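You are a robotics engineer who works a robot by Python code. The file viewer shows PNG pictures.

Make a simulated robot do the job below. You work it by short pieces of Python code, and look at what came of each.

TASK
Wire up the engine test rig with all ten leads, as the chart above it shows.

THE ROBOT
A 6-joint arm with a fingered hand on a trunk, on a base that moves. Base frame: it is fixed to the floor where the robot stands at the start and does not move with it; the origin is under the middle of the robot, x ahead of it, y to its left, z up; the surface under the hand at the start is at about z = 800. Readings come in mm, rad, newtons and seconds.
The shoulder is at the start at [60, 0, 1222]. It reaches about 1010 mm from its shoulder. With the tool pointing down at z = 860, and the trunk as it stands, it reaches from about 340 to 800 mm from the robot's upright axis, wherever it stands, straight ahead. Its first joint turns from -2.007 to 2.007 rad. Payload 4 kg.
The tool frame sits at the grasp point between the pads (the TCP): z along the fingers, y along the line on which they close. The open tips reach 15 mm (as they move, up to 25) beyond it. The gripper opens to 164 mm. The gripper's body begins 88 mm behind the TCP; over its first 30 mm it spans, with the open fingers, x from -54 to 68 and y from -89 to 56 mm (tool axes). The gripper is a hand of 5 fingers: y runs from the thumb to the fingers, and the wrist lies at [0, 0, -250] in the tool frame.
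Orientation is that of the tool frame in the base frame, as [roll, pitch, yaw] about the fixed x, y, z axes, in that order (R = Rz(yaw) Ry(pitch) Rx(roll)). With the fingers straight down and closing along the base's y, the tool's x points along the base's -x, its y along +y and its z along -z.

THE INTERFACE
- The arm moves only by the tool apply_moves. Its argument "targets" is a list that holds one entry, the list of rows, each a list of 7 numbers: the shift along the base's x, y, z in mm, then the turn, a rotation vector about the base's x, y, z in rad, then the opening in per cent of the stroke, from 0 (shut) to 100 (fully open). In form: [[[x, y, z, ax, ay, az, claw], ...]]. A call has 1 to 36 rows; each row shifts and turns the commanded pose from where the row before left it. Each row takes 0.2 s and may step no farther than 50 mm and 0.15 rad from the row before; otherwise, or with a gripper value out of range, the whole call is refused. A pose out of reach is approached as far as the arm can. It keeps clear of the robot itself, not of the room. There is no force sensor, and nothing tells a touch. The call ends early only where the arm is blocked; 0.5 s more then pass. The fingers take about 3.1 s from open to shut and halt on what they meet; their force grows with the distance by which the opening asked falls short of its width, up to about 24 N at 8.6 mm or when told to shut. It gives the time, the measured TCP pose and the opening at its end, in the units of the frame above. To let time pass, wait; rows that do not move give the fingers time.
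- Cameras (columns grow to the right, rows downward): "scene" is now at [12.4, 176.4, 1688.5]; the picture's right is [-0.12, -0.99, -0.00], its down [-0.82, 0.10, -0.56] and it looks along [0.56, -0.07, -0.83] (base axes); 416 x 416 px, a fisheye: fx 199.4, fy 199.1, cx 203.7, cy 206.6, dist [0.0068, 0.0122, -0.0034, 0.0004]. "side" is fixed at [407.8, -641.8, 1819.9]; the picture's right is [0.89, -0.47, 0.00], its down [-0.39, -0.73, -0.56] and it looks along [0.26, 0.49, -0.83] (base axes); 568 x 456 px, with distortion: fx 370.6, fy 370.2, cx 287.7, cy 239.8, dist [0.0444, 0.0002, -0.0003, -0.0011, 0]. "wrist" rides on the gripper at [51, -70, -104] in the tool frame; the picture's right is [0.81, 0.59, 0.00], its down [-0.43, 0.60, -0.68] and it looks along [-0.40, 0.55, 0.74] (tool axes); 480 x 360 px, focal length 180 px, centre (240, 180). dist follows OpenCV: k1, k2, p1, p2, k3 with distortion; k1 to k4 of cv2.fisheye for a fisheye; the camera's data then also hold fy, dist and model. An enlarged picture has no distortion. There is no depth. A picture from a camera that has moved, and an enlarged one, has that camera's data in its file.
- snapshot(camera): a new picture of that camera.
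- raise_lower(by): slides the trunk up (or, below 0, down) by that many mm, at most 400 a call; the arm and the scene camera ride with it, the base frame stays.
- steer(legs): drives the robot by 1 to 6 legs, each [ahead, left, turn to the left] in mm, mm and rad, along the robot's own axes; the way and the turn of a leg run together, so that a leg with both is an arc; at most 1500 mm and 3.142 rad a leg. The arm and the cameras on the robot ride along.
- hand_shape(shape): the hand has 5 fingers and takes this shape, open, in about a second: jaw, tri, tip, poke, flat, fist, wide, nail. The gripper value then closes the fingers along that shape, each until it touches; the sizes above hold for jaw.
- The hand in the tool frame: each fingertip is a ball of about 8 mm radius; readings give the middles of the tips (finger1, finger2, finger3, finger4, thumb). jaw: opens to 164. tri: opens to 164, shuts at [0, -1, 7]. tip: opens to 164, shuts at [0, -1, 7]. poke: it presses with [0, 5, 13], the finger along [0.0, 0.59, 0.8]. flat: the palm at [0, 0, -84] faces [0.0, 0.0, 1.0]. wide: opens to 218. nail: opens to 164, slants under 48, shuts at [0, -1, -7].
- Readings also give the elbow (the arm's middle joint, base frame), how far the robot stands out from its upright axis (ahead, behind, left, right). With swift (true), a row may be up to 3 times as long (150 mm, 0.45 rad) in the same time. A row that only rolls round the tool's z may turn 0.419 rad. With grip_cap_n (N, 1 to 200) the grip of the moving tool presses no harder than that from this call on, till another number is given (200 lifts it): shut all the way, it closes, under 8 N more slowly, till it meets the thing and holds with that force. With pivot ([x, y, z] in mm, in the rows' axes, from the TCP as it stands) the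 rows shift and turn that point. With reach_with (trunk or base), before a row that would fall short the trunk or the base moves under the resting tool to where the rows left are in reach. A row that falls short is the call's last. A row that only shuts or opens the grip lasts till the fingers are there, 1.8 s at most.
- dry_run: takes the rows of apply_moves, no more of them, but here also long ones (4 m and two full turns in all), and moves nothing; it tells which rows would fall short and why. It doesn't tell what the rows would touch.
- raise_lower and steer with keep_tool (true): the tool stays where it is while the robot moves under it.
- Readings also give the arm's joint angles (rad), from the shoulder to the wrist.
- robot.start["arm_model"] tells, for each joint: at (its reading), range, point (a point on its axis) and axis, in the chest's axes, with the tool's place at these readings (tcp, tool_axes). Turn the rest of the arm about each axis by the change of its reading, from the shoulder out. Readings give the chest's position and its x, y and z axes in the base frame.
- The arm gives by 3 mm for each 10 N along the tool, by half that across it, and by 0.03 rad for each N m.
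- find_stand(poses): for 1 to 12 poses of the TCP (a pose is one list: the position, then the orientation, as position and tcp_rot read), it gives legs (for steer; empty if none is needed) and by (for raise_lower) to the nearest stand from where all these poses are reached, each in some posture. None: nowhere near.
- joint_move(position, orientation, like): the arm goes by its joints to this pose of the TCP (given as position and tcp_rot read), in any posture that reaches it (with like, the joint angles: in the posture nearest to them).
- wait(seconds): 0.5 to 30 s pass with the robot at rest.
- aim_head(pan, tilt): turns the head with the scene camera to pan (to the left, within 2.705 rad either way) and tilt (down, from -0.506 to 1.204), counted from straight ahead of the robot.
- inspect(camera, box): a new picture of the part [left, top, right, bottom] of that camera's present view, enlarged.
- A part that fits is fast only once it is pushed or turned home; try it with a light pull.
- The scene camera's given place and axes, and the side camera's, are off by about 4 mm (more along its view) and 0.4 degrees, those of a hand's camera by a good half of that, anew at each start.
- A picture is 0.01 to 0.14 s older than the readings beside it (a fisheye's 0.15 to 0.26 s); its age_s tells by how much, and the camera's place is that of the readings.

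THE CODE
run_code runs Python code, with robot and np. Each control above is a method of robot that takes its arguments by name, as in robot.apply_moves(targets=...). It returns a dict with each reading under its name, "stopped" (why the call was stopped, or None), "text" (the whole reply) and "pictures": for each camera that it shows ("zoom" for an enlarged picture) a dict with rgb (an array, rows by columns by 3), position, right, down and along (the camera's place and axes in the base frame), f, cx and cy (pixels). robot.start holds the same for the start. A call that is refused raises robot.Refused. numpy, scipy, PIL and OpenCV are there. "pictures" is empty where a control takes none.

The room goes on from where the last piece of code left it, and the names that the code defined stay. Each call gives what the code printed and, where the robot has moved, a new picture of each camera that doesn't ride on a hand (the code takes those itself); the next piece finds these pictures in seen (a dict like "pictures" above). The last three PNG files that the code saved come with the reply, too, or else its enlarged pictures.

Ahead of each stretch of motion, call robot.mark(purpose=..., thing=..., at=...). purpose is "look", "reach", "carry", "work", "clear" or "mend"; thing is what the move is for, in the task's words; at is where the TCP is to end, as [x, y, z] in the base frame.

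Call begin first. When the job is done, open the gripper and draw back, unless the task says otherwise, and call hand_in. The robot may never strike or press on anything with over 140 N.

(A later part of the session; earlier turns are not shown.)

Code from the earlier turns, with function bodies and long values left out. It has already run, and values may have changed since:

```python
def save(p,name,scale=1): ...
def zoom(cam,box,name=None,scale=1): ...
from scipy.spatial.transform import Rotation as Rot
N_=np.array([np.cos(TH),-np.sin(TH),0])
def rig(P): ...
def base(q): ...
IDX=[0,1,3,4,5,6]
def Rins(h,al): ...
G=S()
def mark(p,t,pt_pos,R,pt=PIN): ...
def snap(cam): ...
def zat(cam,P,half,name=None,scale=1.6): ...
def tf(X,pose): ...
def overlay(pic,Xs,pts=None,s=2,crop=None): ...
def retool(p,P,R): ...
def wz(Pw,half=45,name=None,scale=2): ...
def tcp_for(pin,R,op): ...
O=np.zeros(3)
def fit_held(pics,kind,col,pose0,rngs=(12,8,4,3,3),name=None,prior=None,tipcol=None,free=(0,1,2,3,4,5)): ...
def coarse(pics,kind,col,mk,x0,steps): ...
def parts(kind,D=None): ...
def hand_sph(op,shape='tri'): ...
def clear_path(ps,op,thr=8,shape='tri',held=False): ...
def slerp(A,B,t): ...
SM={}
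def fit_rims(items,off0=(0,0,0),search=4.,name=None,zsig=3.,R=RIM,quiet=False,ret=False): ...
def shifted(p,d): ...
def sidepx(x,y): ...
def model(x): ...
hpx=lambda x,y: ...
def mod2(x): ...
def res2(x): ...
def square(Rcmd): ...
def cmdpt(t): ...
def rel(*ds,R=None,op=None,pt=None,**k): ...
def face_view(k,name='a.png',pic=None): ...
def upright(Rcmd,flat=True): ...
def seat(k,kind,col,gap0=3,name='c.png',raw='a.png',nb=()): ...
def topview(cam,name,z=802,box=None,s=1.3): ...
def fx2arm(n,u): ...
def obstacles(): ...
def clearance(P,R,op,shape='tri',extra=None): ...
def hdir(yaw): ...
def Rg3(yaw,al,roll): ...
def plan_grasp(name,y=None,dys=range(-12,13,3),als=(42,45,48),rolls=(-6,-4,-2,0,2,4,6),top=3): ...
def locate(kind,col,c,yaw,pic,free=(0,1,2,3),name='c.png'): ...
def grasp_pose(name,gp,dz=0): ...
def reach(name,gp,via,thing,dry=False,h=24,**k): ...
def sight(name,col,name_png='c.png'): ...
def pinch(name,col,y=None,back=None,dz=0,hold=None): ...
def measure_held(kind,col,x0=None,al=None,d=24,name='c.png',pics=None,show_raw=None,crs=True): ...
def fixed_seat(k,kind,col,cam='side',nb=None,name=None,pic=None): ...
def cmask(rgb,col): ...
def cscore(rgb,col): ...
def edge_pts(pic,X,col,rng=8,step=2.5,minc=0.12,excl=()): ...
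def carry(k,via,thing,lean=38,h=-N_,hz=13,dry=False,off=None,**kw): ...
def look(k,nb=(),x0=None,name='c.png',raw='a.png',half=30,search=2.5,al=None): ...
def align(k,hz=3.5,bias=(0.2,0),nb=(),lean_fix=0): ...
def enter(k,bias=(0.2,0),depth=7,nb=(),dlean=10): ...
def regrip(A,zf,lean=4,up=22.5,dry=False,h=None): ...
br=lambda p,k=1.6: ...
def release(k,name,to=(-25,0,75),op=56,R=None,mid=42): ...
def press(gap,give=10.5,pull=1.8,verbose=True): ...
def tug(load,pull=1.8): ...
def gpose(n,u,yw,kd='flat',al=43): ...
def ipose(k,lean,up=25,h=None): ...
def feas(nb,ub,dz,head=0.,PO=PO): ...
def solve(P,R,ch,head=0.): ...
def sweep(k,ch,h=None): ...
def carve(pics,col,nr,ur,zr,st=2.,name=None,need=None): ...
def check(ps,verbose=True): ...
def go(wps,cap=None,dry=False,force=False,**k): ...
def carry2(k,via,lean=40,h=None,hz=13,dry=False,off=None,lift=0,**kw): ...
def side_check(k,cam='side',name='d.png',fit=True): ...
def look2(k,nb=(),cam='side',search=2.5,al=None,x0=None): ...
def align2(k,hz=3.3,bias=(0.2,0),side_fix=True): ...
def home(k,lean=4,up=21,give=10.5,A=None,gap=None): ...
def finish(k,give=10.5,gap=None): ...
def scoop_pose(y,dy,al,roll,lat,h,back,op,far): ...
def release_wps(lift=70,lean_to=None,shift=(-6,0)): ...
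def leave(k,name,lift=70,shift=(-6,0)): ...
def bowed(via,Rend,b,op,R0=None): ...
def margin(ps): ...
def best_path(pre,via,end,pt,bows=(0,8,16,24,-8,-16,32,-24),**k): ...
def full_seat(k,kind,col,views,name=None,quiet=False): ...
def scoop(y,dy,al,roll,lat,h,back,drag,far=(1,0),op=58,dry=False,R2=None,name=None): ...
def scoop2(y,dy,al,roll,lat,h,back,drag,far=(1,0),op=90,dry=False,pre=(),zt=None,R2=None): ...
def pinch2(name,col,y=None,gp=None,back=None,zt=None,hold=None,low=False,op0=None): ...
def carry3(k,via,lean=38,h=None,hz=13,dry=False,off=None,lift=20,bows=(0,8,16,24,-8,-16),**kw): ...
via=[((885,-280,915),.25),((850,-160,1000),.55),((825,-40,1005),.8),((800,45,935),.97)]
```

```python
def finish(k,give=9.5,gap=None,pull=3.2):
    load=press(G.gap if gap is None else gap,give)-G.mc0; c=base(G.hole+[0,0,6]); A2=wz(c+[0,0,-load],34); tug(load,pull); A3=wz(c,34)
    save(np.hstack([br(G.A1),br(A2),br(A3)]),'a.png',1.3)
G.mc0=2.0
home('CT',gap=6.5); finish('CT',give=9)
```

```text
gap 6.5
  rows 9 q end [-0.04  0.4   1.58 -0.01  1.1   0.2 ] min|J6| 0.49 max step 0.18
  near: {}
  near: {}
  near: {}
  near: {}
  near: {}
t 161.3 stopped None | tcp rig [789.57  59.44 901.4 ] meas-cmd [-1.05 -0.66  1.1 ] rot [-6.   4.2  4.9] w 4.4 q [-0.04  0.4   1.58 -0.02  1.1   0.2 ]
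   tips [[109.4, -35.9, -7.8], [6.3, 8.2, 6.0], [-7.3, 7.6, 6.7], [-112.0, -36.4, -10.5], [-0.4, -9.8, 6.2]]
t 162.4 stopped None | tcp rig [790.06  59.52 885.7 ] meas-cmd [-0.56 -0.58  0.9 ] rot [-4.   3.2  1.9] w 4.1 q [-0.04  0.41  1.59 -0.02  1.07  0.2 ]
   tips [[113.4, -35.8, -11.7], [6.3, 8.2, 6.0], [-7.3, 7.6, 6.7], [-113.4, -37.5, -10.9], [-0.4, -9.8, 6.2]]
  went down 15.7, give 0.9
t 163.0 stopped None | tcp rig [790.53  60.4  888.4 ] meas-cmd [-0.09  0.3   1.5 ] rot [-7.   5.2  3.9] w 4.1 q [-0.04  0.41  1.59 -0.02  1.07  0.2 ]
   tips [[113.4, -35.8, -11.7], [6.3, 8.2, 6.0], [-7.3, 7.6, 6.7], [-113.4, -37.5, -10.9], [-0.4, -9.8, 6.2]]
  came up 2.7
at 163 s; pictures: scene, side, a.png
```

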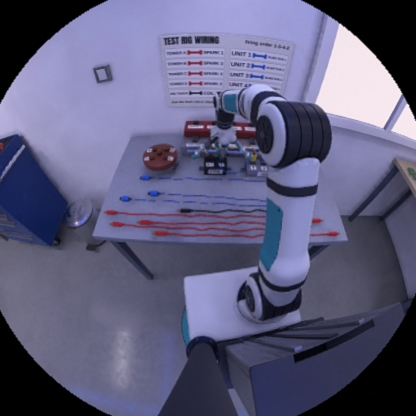

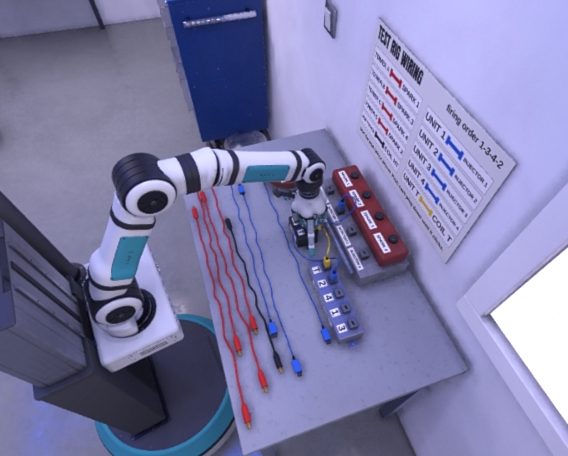

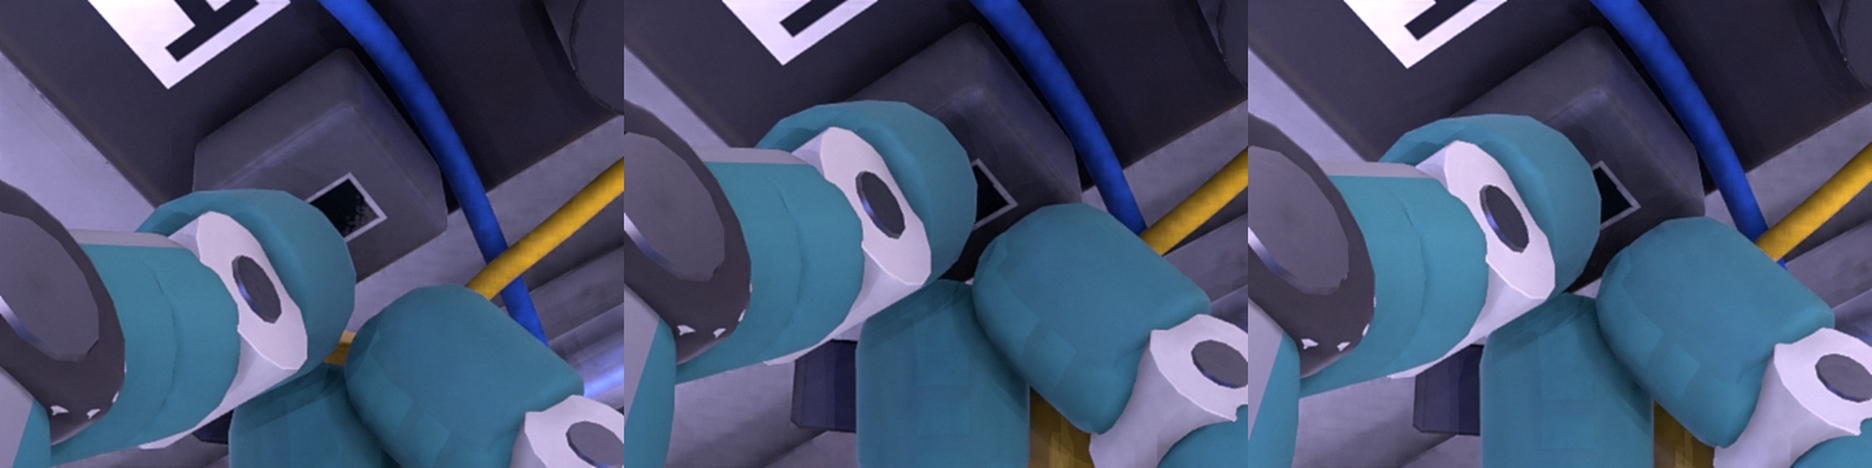

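```python
save(br(snap('wrist'),1.3),'a.png',2); zat('side',base([840,50,870]),40,'b.png',1.8); zat('scene',base([840,50,870]),28,'c.png',1.8);
```

```text
at 164 s; pictures: a.png, b.png, c.png
```

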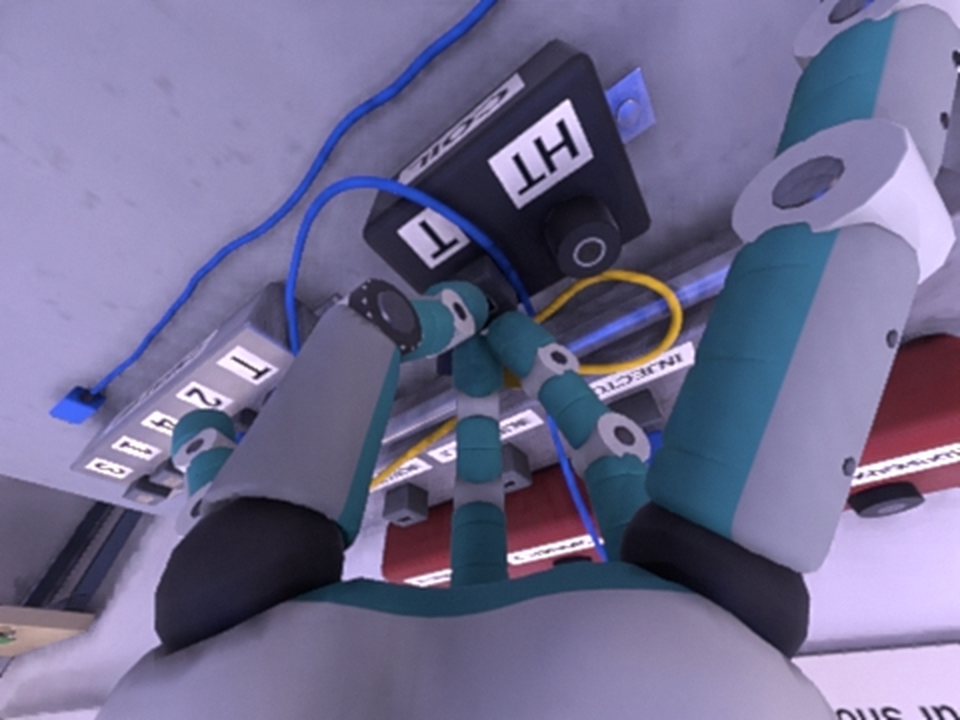

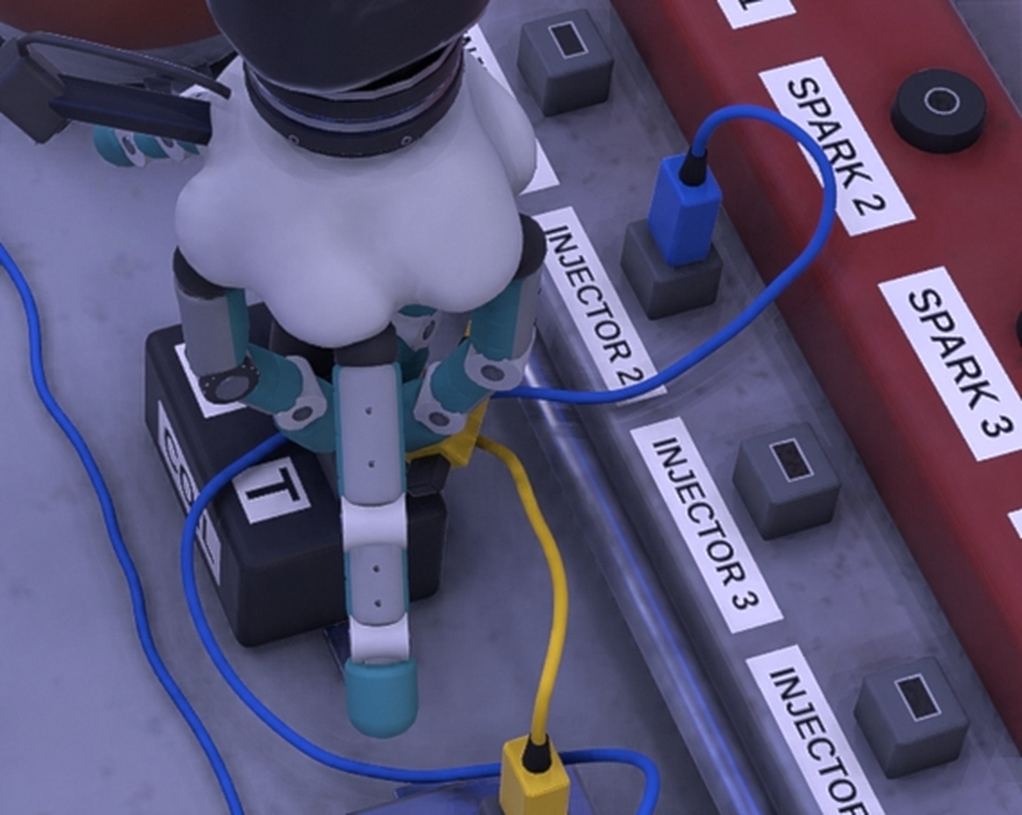

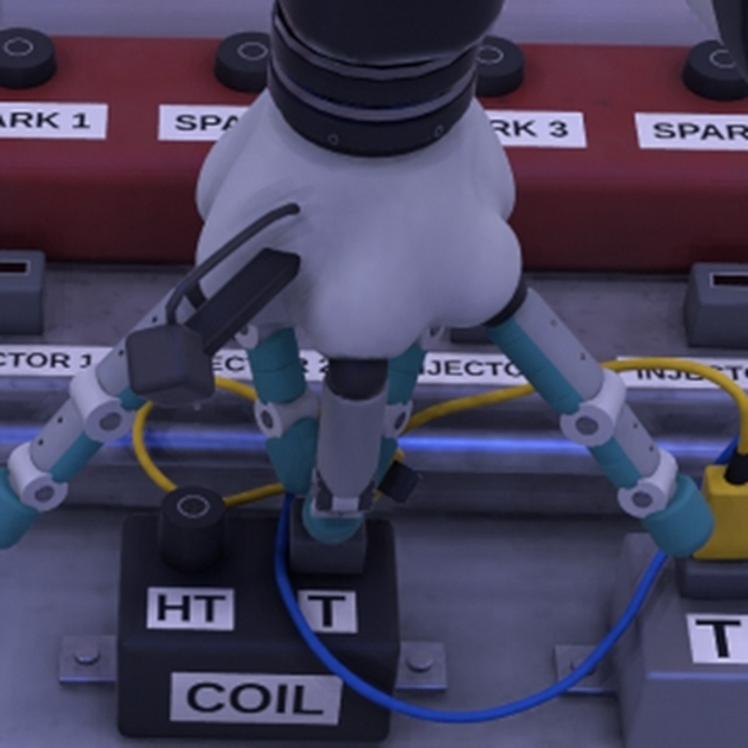

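```python
G.thing='yellow lead, plug that slipped out of COIL T'
R=Rins(-N_,12); tg=G.cP+base([-25,10,85]); mark('mend',G.thing,tg,R,O)
go([(G.cP+base([-3,0,25]),slerp(G.cR,R,.3),16),(tg,R,50)],pt=O,vmax=30)
save(br(snap('wrist'),1.3),'a.png',2); zat('side',base([830,50,860]),36,'b.png',1.8); zat('scene',base([830,50,860]),24,'c.png',1.8);
```

```text
t 165.4 stopped None | tcp rig [766.57  69.32 972.1 ] meas-cmd [ 0.95 -0.79  0.2 ] rot [-5.  -1.2 -1.1] w 44.4 q [-0.08  0.2   1.68 -0.06  1.06  0.26]
   tips [[113.4, -35.8, -11.7], [17.6, 23.9, 6.2], [-17.0, 23.7, 6.2], [-113.4, -37.5, -10.9], [0.0, -30.3, 5.3]]
at 165 s; pictures: scene, side, a.png, b.png, c.png
```

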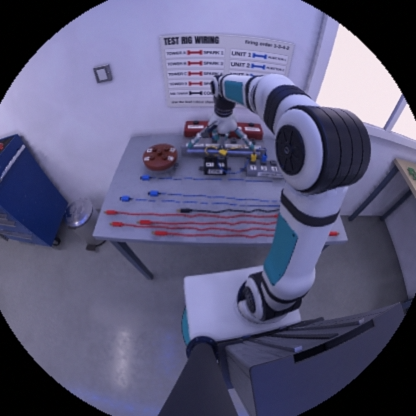

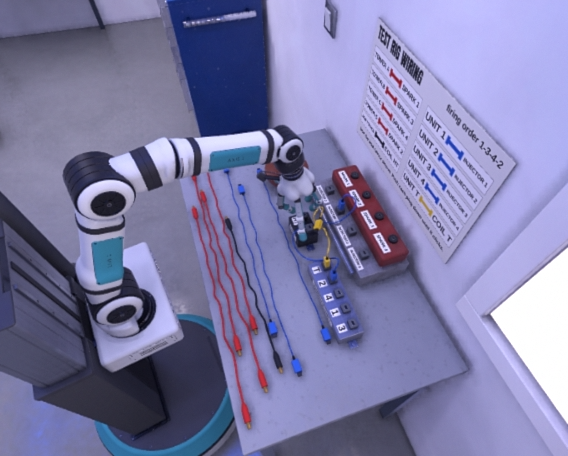

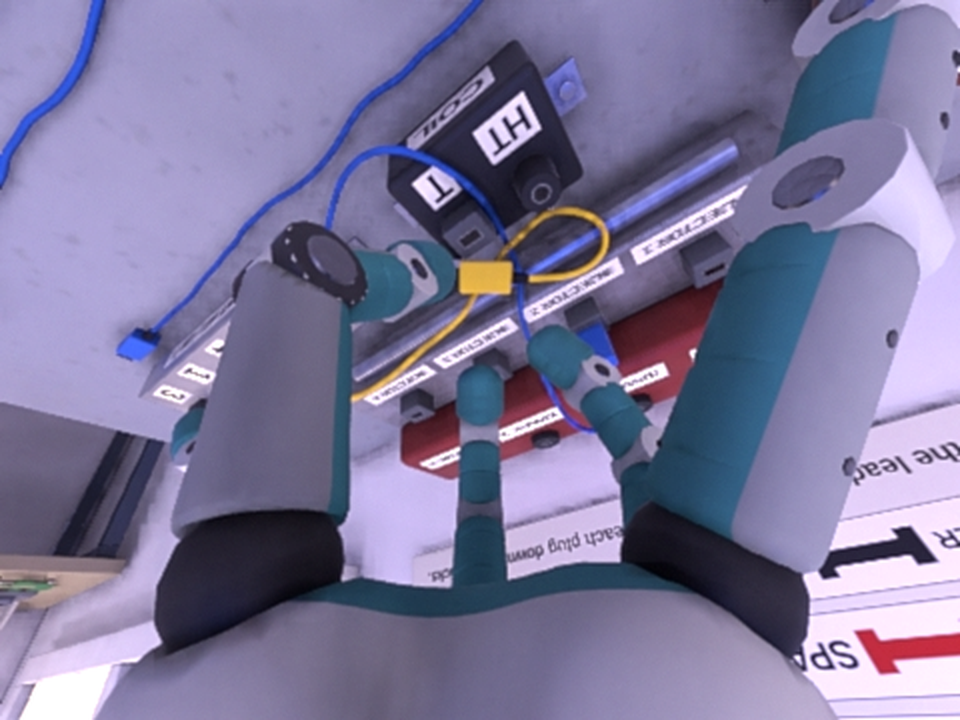

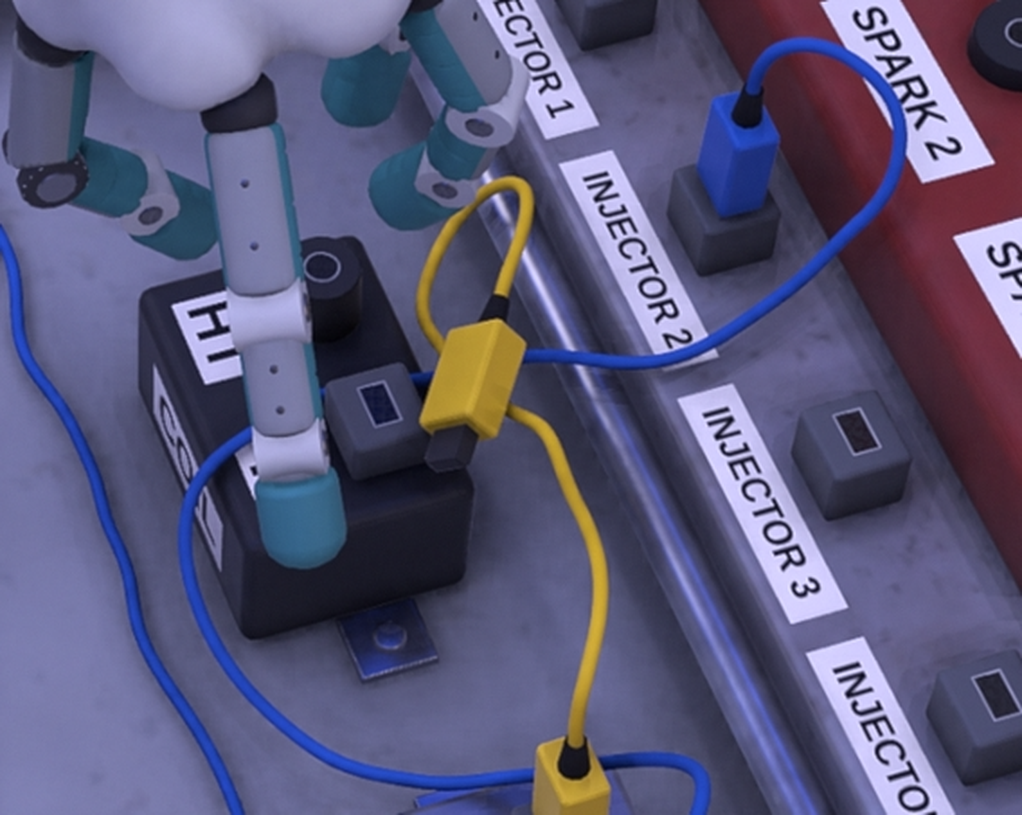

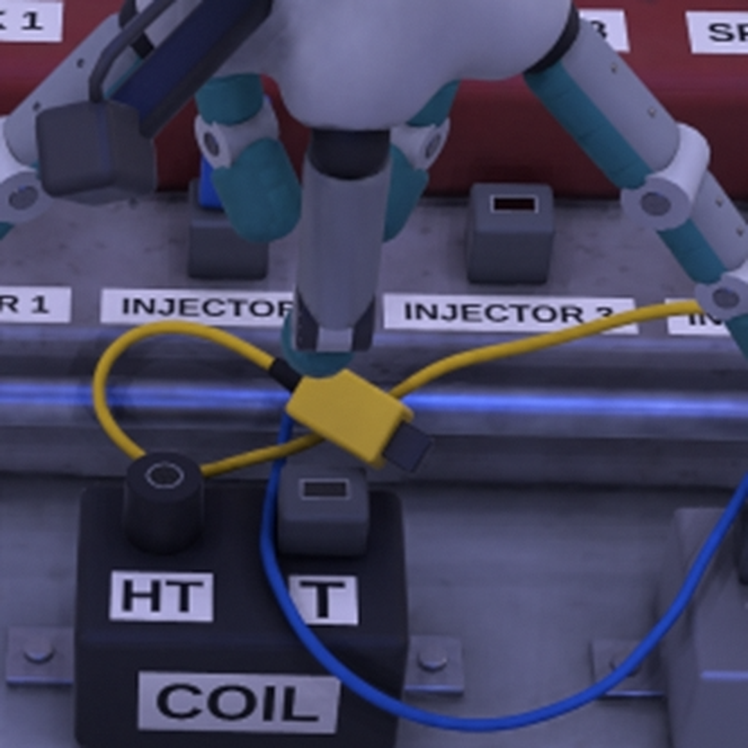

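```python
def fit_free(pics,kind,col,pose0,name='c.png',steps=(5,5,5,.25,.25,.25)):
    mk=lambda w:(pose0[0]+w[:3],Rot.from_rotvec(w[3:]).as_matrix()@pose0[1])
    w=coarse(pics,kind,col,mk,np.zeros(6),steps); pose=mk(w); pose0=pose; w=coarse(pics,kind,col,mk,np.zeros(6),np.array(steps)*.5); pose=mk(w)
    pose=fit_held(pics,kind,col,pose,rngs=(8,5,3,3),name=None)
    PT=parts(kind); save(np.hstack([overlay(p,[tf(v,pose) for v in PT.values()],None,2.5,560) for p in pics]),name)
    print('  face',rig(pose[0]),'axis',rig(pose[1][:,2]),'width',rig(pose[1][:,0]),'normal',rig(pose[1][:,1]),G.fitres); return pose
c=base([815,52,880])
pw=wz(c,40); ow=fit_rims([(wz(base(SM['CT']+G.off),30),'CT')],off0=[-3,-4.5,6.5],search=4,zsig=.05)
ps_=zat('side',c-base(ow),38); ps_=shifted(ps_,ow-fit_rims([(ps_,'CT')],zsig=.05))
pc=zat('scene',c-base(ow),33); pc=shifted(pc,ow-fit_rims([(pc,'CT')],zsig=.05))
import itertools
pts=carve([[pw],[ps_],[pc]],'yellow',(790,850),(20,90),(855,905),st=1.5); print(len(pts),pts.mean(0)); ev,V_=np.linalg.eigh(np.cov(pts.T)); print(np.sqrt(ev*12),V_.T)
a=V_[:,2]*np.sign(V_[:,2]@[0,-1,0]); nz=np.array([-.4,0,1]); nz-=a*(a@nz); nz/=np.linalg.norm(nz)
pose=fit_free([pw,ps_,pc],'flat','yellow',(base(pts.mean(0)+a*16),np.stack([base(np.cross(nz,a)),base(nz),base(a)],1)))
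```

```text
rims: shift [-2.64 -4.61  6.5 ] res 0.15 [('CT', 48)]
  rims: shift [ 0.05 -0.83  0.  ] res 0.28 [('CT', 48)]
  rims: shift [-0.03 -0.68  0.  ] res 0.58 [('CT', 46)]
6998 [817.29  52.93 874.18]
[23.4  38.14 43.92] [[ 0.79  0.04  0.62]
 [ 0.43 -0.76 -0.49]
 [ 0.45  0.65 -0.62]]
  face [805.8   40.01 872.56] axis [-0.59 -0.8  -0.1 ] width [ 0.62 -0.53  0.57] normal [-0.51  0.28  0.81] (np.float64(0.2), 186)
at 165 s; pictures: c.png
```

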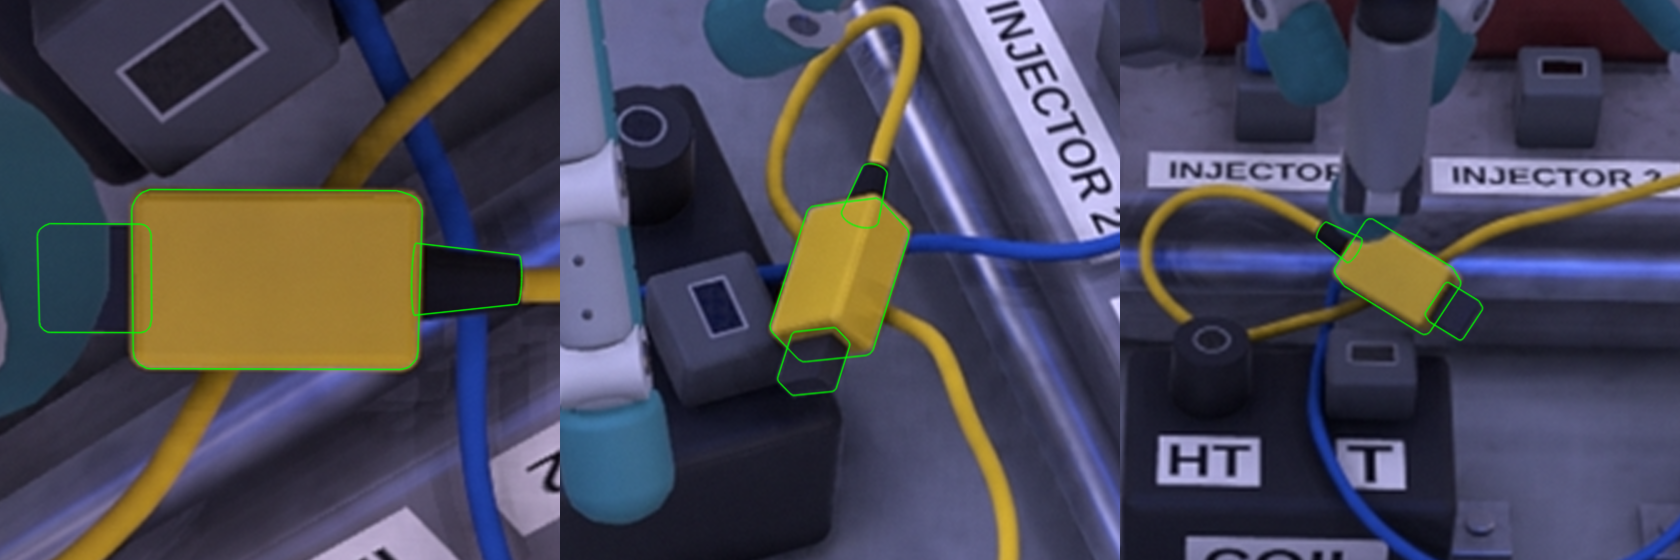

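```python
pw2=[retool(zoom('wrist',b),G.cP,G.R) for b in ([215,85,335,175],[160,110,280,200])]
ps2=[shifted(zat('side',base([835,70,865]),38),ow-np.array([.05,-.83,0]))]; pc2=[shifted(zat('scene',base([835,70,865]),33),ow-np.array([0,-.68,0]))]
PTS={}
for col in ('yellow','blue'):
    A_=[carve(v,col,(770,900),(0,150),(830,910),st=1.5) for v in ([pw2,ps2,pc2],)][0]
    q=(base(A_)-pose[0])@pose[1]; out=~((abs(q[:,0])<13)&(abs(q[:,1])<10.5)&(q[:,2]<3)&(q[:,2]>-36)); A_=A_[out]; PTS[col]=A_
    cs=[]; rest=A_.copy()
    while len(rest):
        d=np.linalg.norm(rest-rest[np.argmin(rest[:,1])],axis=1)<8; cs.append(np.r_[rest[d].mean(0),d.sum()]); rest=rest[~d]
    print(col,[np.round(c_).astype(int).tolist() for c_ in cs if c_[3]>5])
```

```text
yellow [[819, 2, 899, 41], [822, 4, 894, 57], [824, 10, 891, 73], [820, 11, 896, 18], [826, 16, 887, 53], [822, 18, 892, 48], [816, 23, 897, 32], [825, 23, 886, 98], [819, 27, 891, 46], [828, 27, 879, 45], [822, 32, 885, 96], [829, 32, 875, 25], [816, 34, 891, 13], [824, 36, 878, 52], [834, 37, 859, 98], [837, 37, 851, 82], [818, 38, 884, 36], [827, 40, 869, 50], [839, 40, 844, 100], [842, 41, 834, 102], [804, 43, 887, 116], [818, 43, 864, 60], [822, 39, 878, 7], [829, 43, 864, 95], [834, 44, 856, 114], [801, 46, 891, 81], [838, 46, 849, 90], [841, 46, 840, 85], [800, 47, 882, 52], [820, 48, 860, 158], [824, 47, 867, 32], [845, 46, 833, 17], [807, 49, 889, 130], [827, 51, 860, 132], [840, 51, 844, 70], [821, 51, 855, 52], [833, 52, 852, 78], [843, 51, 837, 25], [805, 52, 884, 61], [805, 54, 896, 66], [816, 52, 860, 22], [811, 55, 887, 122], [822, 55, 862, 86], [828, 56, 866, 51], [835, 55, 847, 70], [808, 58, 892, 88], [816, 58, 888, 21], [826, 57, 857, 126], [841, 56, 841, 8], [802, 58, 900, 23], [808, 59, 882, 17], [829, 61, 862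, 165], [831, 62, 852, 63], [808, 62, 887, 103], [833, 62, 867, 32], [804, 64, 895, 41], [813, 64, 884, 52], [821, 64, 859, 59], [826, 66, 855, 61], [832, 65, 860, 51], [808, 69, 883, 65], [827, 67, 863, 14], [806, 69, 891, 48], [815, 69, 862, 34], [819, 72, 856, 59], [824, 75, 850, 57], [816, 78, 859, 32], [827, 78, 845, 28], [819, 80, 854, 60], [835, 79, 879, 55], [823, 84, 848, 80], [839, 84, 878, 41], [816, 84, 856, 28], [817, 85, 898, 19], [828, 85, 841, 26], [819, 89, 850, 71], [841, 88, 879, 35], [822, 91, 897, 21], [824, 91, 844, 49], [829, 91, 837, 12], [845, 92, 878, 34], [820, 96, 847, 37], [826, 95, 839, 14], [828, 96, 894, 12], [848, 97, 878, 40], [851, 102, 875, 39], [835, 102, 890, 7], [852, 107, 876, 22], [840, 107, 886, 10], [855, 109, 873, 48], [845, 111, 882, 16], [858, 115, 869, 58], [850, 115, 876, 43], [831, 118, 846, 53], [854, 119, 871, 50], [834, 121, 844, 29], [858, 122, 864, 103], [836, 123, 849, 43], [852, 124, 867, 14], [862, 125, 856, 76], [840, 126, 846, 36], [853, 127, 860, 62], [843, 128, 850, 37], [864, 129, 832, 34], [864, 128, 848, 69], [850, 130, 854, 46], [857, 130, 856, 8], [866, 129, 840, 50], [846, 130, 846, 7], [868, 130, 833, 12]]
blue [[783, 71, 832, 17], [867, 73, 833, 58], [852, 72, 849, 44], [858, 73, 843, 64], [864, 75, 838, 83], [799, 75, 841, 79], [871, 77, 831, 27], [796, 75, 849, 55], [809, 75, 853, 57], [810, 75, 847, 8], [783, 78, 859, 48], [786, 79, 865, 126], [793, 79, 860, 19], [798, 78, 846, 6], [862, 79, 840, 19], [867, 79, 833, 41], [783, 79, 873, 9], [779, 80, 874, 7], [864, 137, 838, 8]]
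at 165 s; pictures: 766_zoom.png, 768_zoom.png, 770_zoom.png
```

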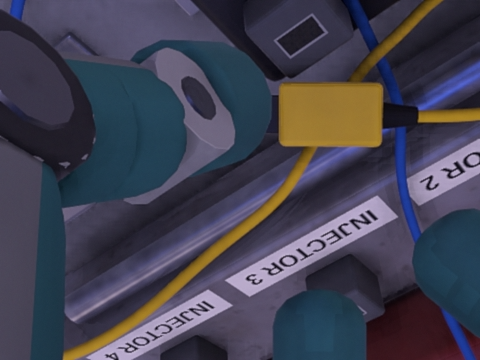

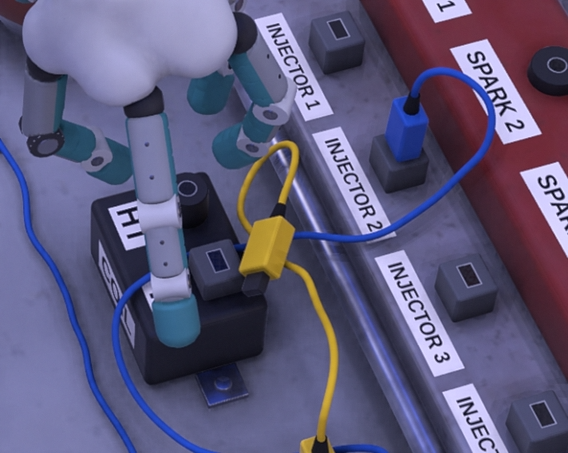

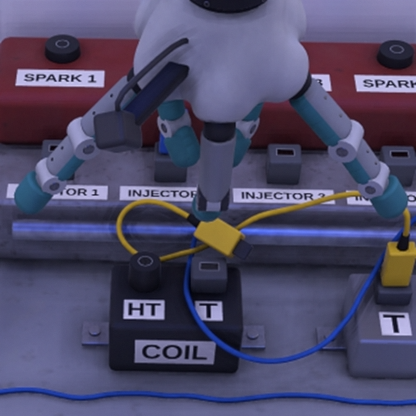

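```python
def free_grasp(pose,al,roll,back,up,op,lat=0):
    a=pose[1][:,2]; nr=pose[1][:,1]*np.sign(pose[1][2,1]); nr2=Rot.from_rotvec(a*np.radians(roll)).as_matrix()@nr; A_=np.radians(al)
    z=np.cos(A_)*a-np.sin(A_)*nr2; yv=-np.sin(A_)*a-np.cos(A_)*nr2; R=np.stack([np.cross(yv,z),yv,z],1)
    pin=pose[0]-back*a+up*nr+lat*pose[1][:,0]; return tcp_for(pin,R,op),R,pin,nr2
cab={'ystrand':np.array([[824,36,876],[824,50,863],[820,64,858],[819,78,855],[820,92,848],[826,105,845],[834,121,846],[848,130,852],[858,122,864],[855,110,873],[848,97,878],[840,85,879]]),
     'blue':np.array([[783,79,862],[795,78,858],[809,76,856],[825,75,856],[845,72,860],[860,68,863],[880,52,870],[892,48,880],[905,45,890]])}
def cab_clear(P,R,op):
    nm,C,rad=hand_sph(op); Q=rig(C@R.T+P); out={}
    for k,c in cab.items():
        c=np.vstack([c[i]+(c[i+1]-c[i])*t for i in range(len(c)-1) for t in np.linspace(0,1,5)]); d=np.linalg.norm(Q[:,None]-c[None],axis=2).min(1)-rad-2.3
        for g in set(nm):
            m=d[np.array(nm)==g].min()
            if m<5: out[g+'-'+k]=round(float(m),1)
    return out
for al,roll,back,up,lat in [(50,0,26,1,0),(50,-10,26,1,0),(50,10,26,1,0),(55,-8,27,1.5,1.5),(55,8,27,1.5,1.5),(60,-8,27,1.5,1.5),(60,8,27,1.5,1.5)]:
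    P,R,pin,nr=free_grasp(pose,al,roll,back,up,54,lat); print(al,roll,'tips',[rig(P+R@np.array([s_*.588*35,.809*35,7])).round(0).tolist() for s_ in(1,-1)],{'-'.join(k):round(float(v),1) for k,v in clearance(P,R,54).items() if v<5},cab_clear(P,R,54),solve(P,R,G.chest,G.head)[1][IDX])
```

```text
50 0 tips [[808.0, 72.0, 864.0], [833.0, 50.0, 888.0]] {'f2-coil': 2.2, 'f2-CT': -3.6, 'f2-HT': -0.1} {'f2-ystrand': 2.7, 'f2-blue': -1.7} [-0.3   0.69  1.34 -0.72  1.54 -0.03]
50 -10 tips [[806.0, 73.0, 867.0], [835.0, 49.0, 885.0]] {'f2-CT': -4.6, 'f2-HT': 2.1} {'f2-blue': 1.1} [-0.26  0.72  1.25 -0.6   1.58 -0.22]
50 10 tips [[810.0, 71.0, 862.0], [831.0, 51.0, 891.0]] {'f2-coil': -1.1, 'f2-CT': -1.6, 'f2-HT': 1.5} {'f2-ystrand': -1.2, 'f2-blue': -4.9} [-0.35  0.69  1.4  -0.83  1.53  0.16]
55 -8 tips [[808.0, 73.0, 868.0], [836.0, 50.0, 887.0]] {'f2-CT': -2.9, 'f2-HT': 3.1} {'f2-blue': 2.0} [-0.26  0.64  1.35 -0.61  1.47 -0.18]
55 8 tips [[811.0, 71.0, 863.0], [833.0, 51.0, 891.0]] {'f2-coil': 1.3, 'f2-CT': -0.8, 'f2-HT': 0.2} {'f2-ystrand': 0.4, 'f2-blue': -2.6} [-0.34  0.63  1.48 -0.82  1.43  0.13]
60 -8 tips [[808.0, 73.0, 868.0], [836.0, 50.0, 887.0]] {'f2-CT': -2.9, 'f2-HT': 3.1} {'f2-blue': 2.0} [-0.25  0.58  1.44 -0.6   1.36 -0.18]
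60 8 tips [[811.0, 71.0, 863.0], [833.0, 51.0, 891.0]] {'f2-coil': 1.6, 'f2-CT': -0.8, 'f2-HT': -1.5} {'f2-ystrand': 0.8, 'f2-blue': -2.3} [-0.33  0.56  1.57 -0.84  1.32  0.15]
at 165 s; pictures: none, as the robot has not moved
```

```python
P,R,pin,nr=free_grasp(pose,60,-2,27,1.5,56,1)
wp=[(P+nr*62+[0,0,8],slerp(G.cR,R,.7),56),(P+nr*26,R,56)]
ps=go(wp,pt=O,dry=True,vmax=25); clear_path(ps,56); print(cab_clear(*ps[-1],56))
mark('mend',G.thing,P,R,O); go(wp,pt=O,vmax=25)
pw=wz(pose[0]-pose[1][:,2]*16,40,'a.png')
ow2=fit_rims([(wz(base(SM['CT']+ow),30),'CT')],off0=ow,search=3,zsig=.05)
ps_=zat('side',c-base(ow),38); ps_=shifted(ps_,ow2-np.array([.05,-.83,0])); pc=shifted(zat('scene',c-base(ow),33),ow2-np.array([0,-.68,0]))
pose2=fit_held([pw],'flat','yellow',pose,rngs=(14,8,5,3,3),name='c.png',tipcol='dark'); print(rig(pose2[0]),rig(pose2[1][:,2]),rig(pose2[1][:,1]),G.fitres)
save(np.hstack([overlay(p,[tf(v,pose2) for v in parts('flat').values()],None,3,500) for p in (ps_,pc)]),'b.png')
```

```text
rows 11 q end [-0.3   0.52  1.51 -0.68  1.37 -0.06] min|J6| 1.09 max step 0.07
  near: {}
{}
  rows 11 q end [-0.3   0.52  1.51 -0.68  1.37 -0.06] min|J6| 1.09 max step 0.07
t 168.0 stopped None | tcp rig [786.5   55.12 914.4 ] meas-cmd [ 0.7  -0.98  0.74] rot [-2.4  6.7 -0.6] w 56.5 q [-0.3   0.52  1.51 -0.68  1.37 -0.07]
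   tips [[113.4, -35.8, -11.7], [21.4, 29.1, 5.7], [-21.0, 29.7, 6.6], [-113.4, -37.5, -10.9], [-0.1, -36.6, 6.3]]
  rims: shift [-1.87 -5.33  6.5 ] res 0.14 [('CT', 48)]
[805.61  39.5  873.84] [-0.57 -0.81 -0.12] [-0.59  0.31  0.75] (np.float64(0.21), 209)
at 168 s; pictures: scene, side, a.png, c.png, b.png
```

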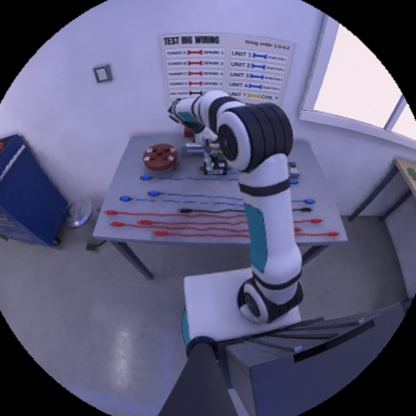

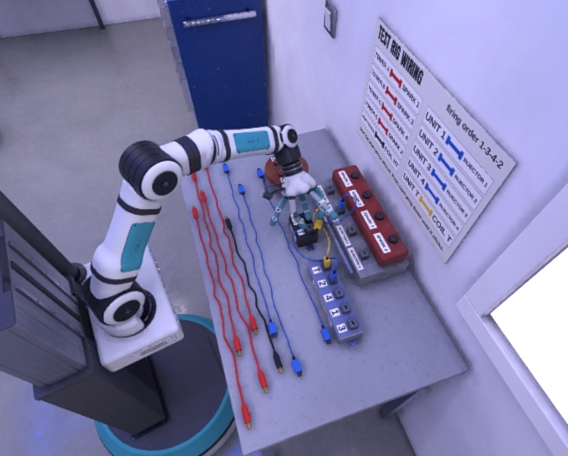

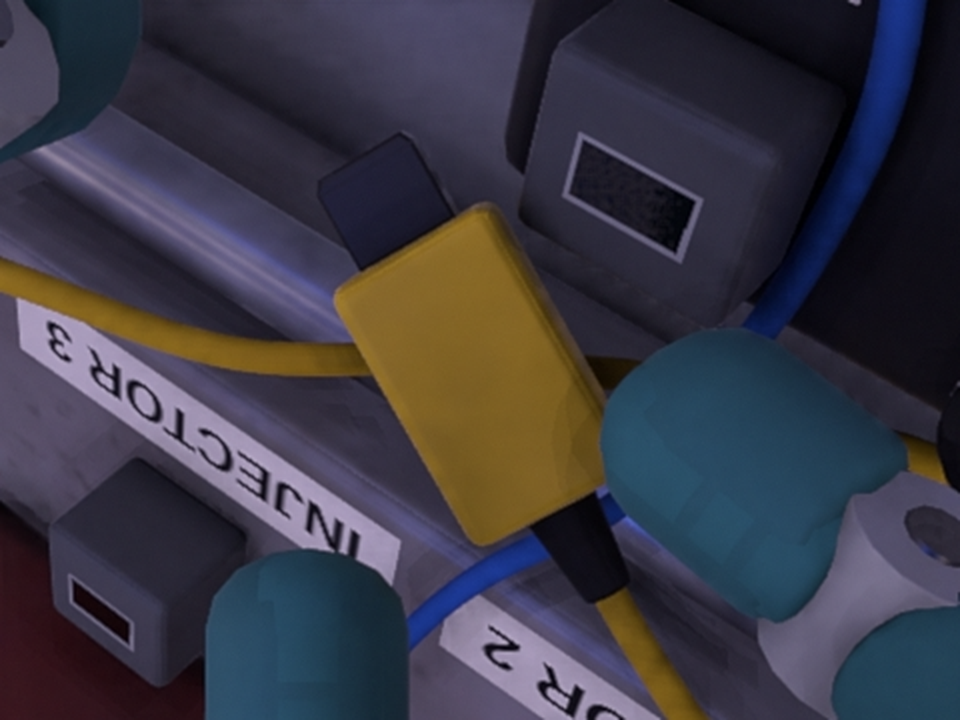

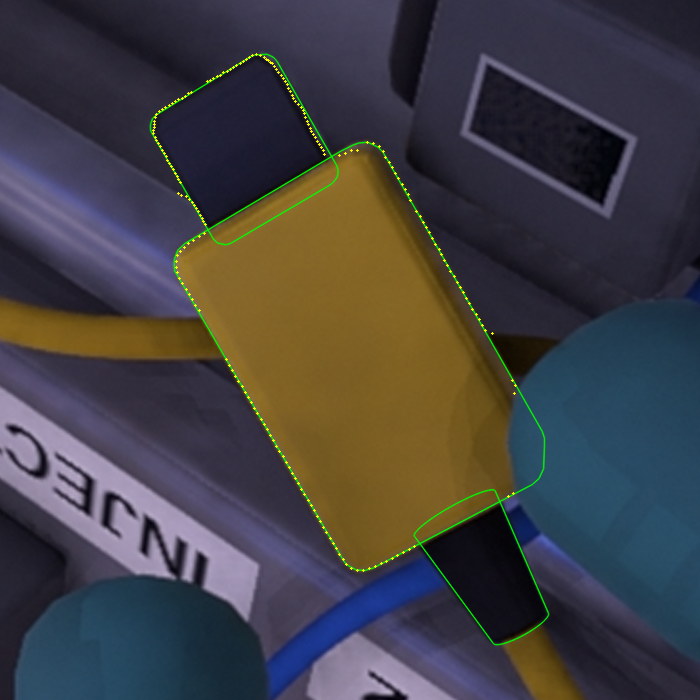

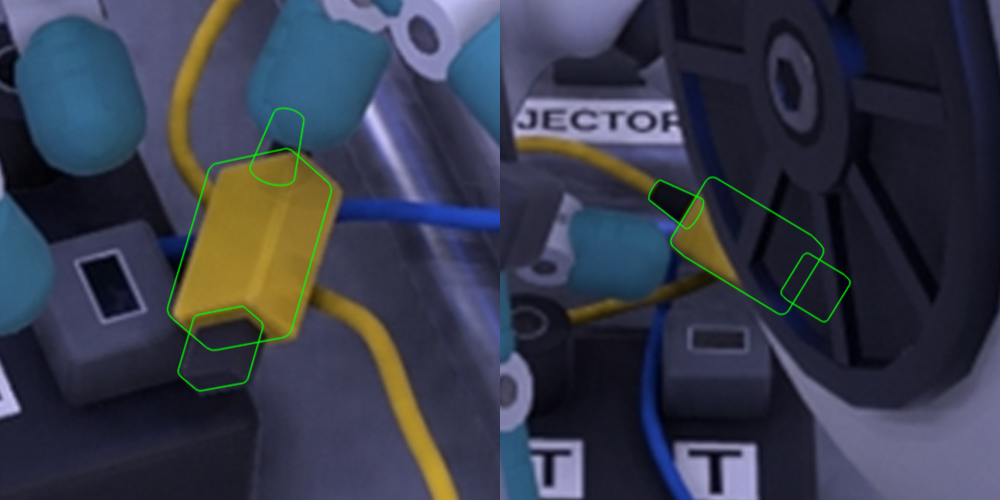

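```python
pose2=fit_held([pw,ps_],'flat','yellow',pose2,rngs=(6,4,3),name=None); print(rig(pose2[0]),rig(pose2[1][:,2]),rig(pose2[1][:,1]),G.fitres)
P,R,pin,nr=free_grasp(pose2,60,-2,26.5,1.0,56,0.7); pin0=free_grasp(pose2,60,-2,26.5,1.0,56,0)[2]; op=56; h=35.5
wp=[(tcp_for(pin+nr*10,R,op),R,op),(tcp_for(pin+nr*2,R,op),R,op),(tcp_for(pin0,R,51),R,51),(tcp_for(pin0,R,45.5),R,44),(tcp_for(pin0,R,43),R,h+3.6),(tcp_for(pin0,R,43),R,h)]
go(wp,pt=O,vmax=9,omax=6.5,ease=False); G.kind,G.col='flat','yellow'
pose=measure_held('flat','yellow',al=60,d=26,show_raw='a.png'); zat('side',c-base(ow),20,'b.png');
```

```text
[806.6   39.25 873.02] [-0.59 -0.8  -0.1 ] [-0.55  0.32  0.77] (np.float64(0.15), 169)
t 170.0 stopped None | tcp rig [803.58  52.01 890.7 ] meas-cmd [ 1.57 -0.34  1.7 ] rot [-4.3 -2.3 -0.4] w 34.5 q [-0.3   0.58  1.5  -0.75  1.33  0.03]
   tips [[95.2, -31.4, 2.0], [15.6, 13.1, 3.1], [-16.5, 11.2, 3.4], [-95.3, -31.1, 2.1], [-0.4, -14.0, 0.0]]
  held: face [ -0.14 -10.26  15.03] alpha,lean,roll [67.44 -0.75 -2.75] | pinch behind face 25.2 off axis [-0.53 -2.31 -0.  ] (np.float64(0.2), 182)
at 171 s; pictures: scene, side, a.png, c.png, b.png
```

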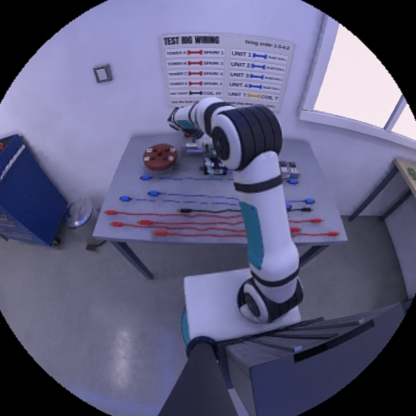

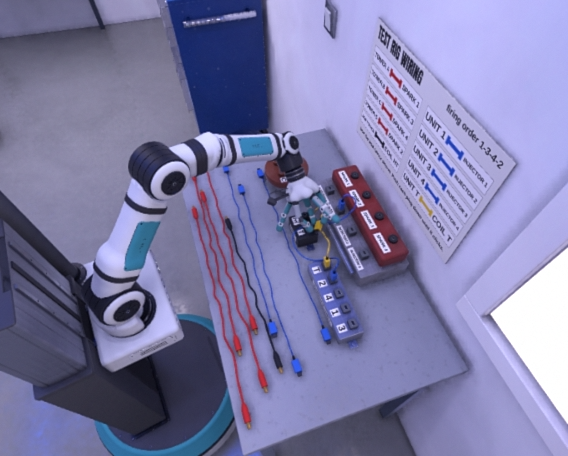

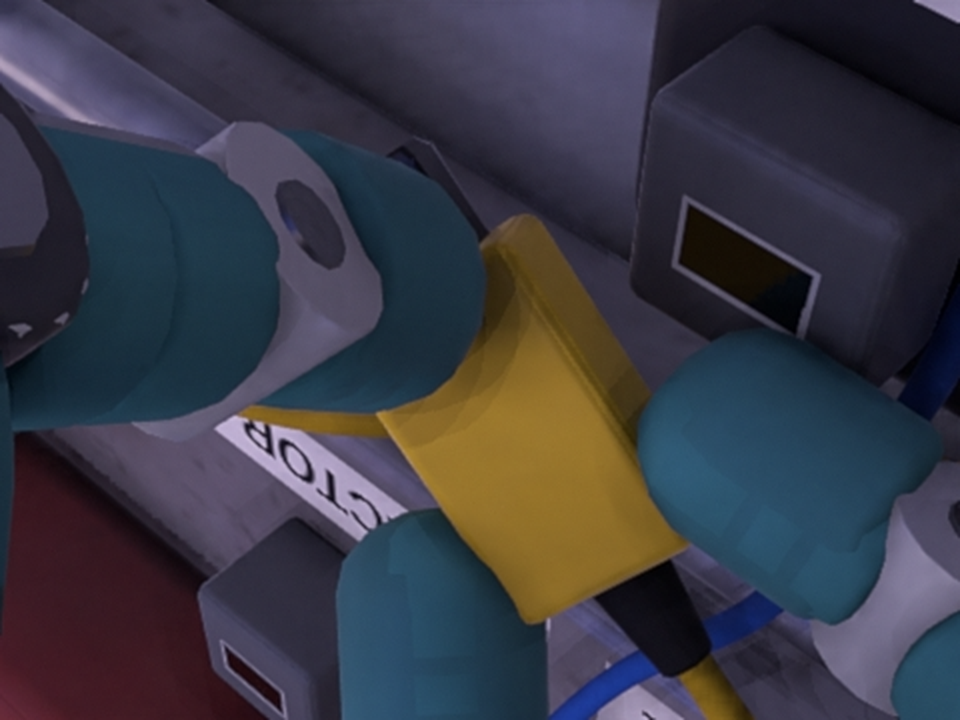

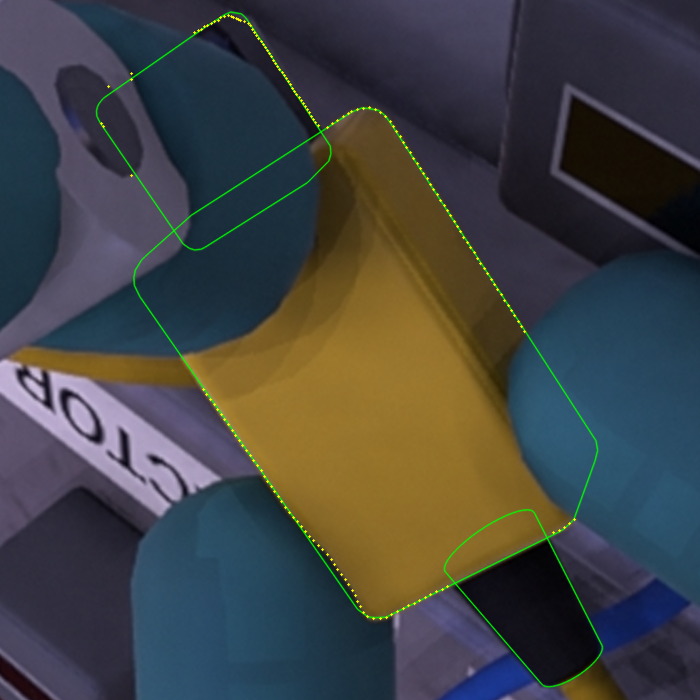

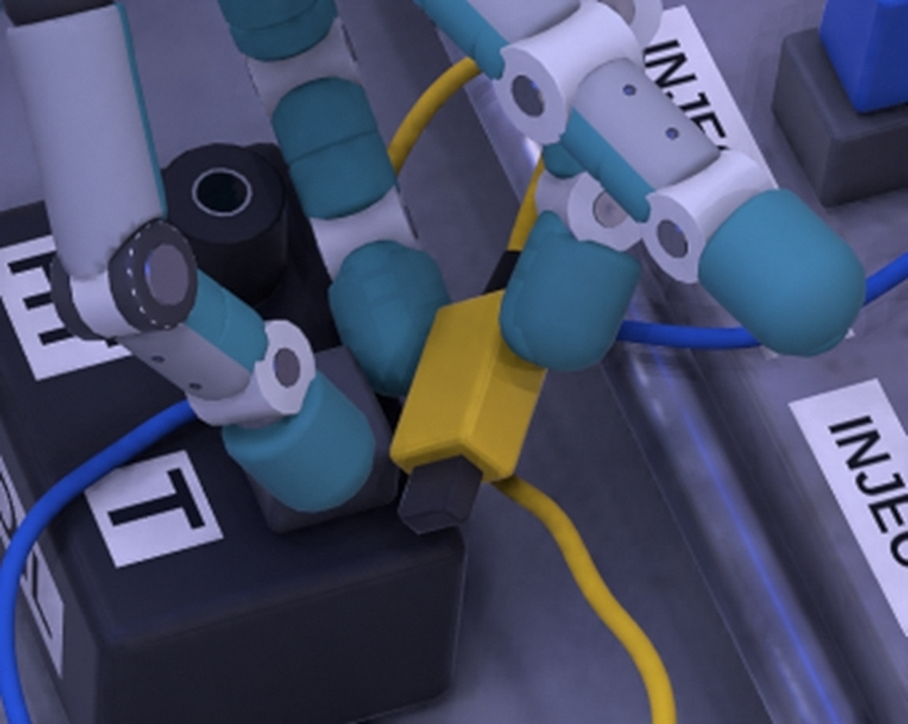

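```python
pose=measure_held('flat','yellow',x0=G.hx,show_raw='a.png'); zat('side',c-base(ow),20,'b.png');
```

```text
held: face [ 0.99  0.04 22.21] alpha,lean,roll [59.04  0.52  6.17] | pinch behind face 20.1 off axis [-2.33 -9.83  0.  ] (np.float64(0.13), 209)
at 172 s; pictures: a.png, c.png, b.png
```

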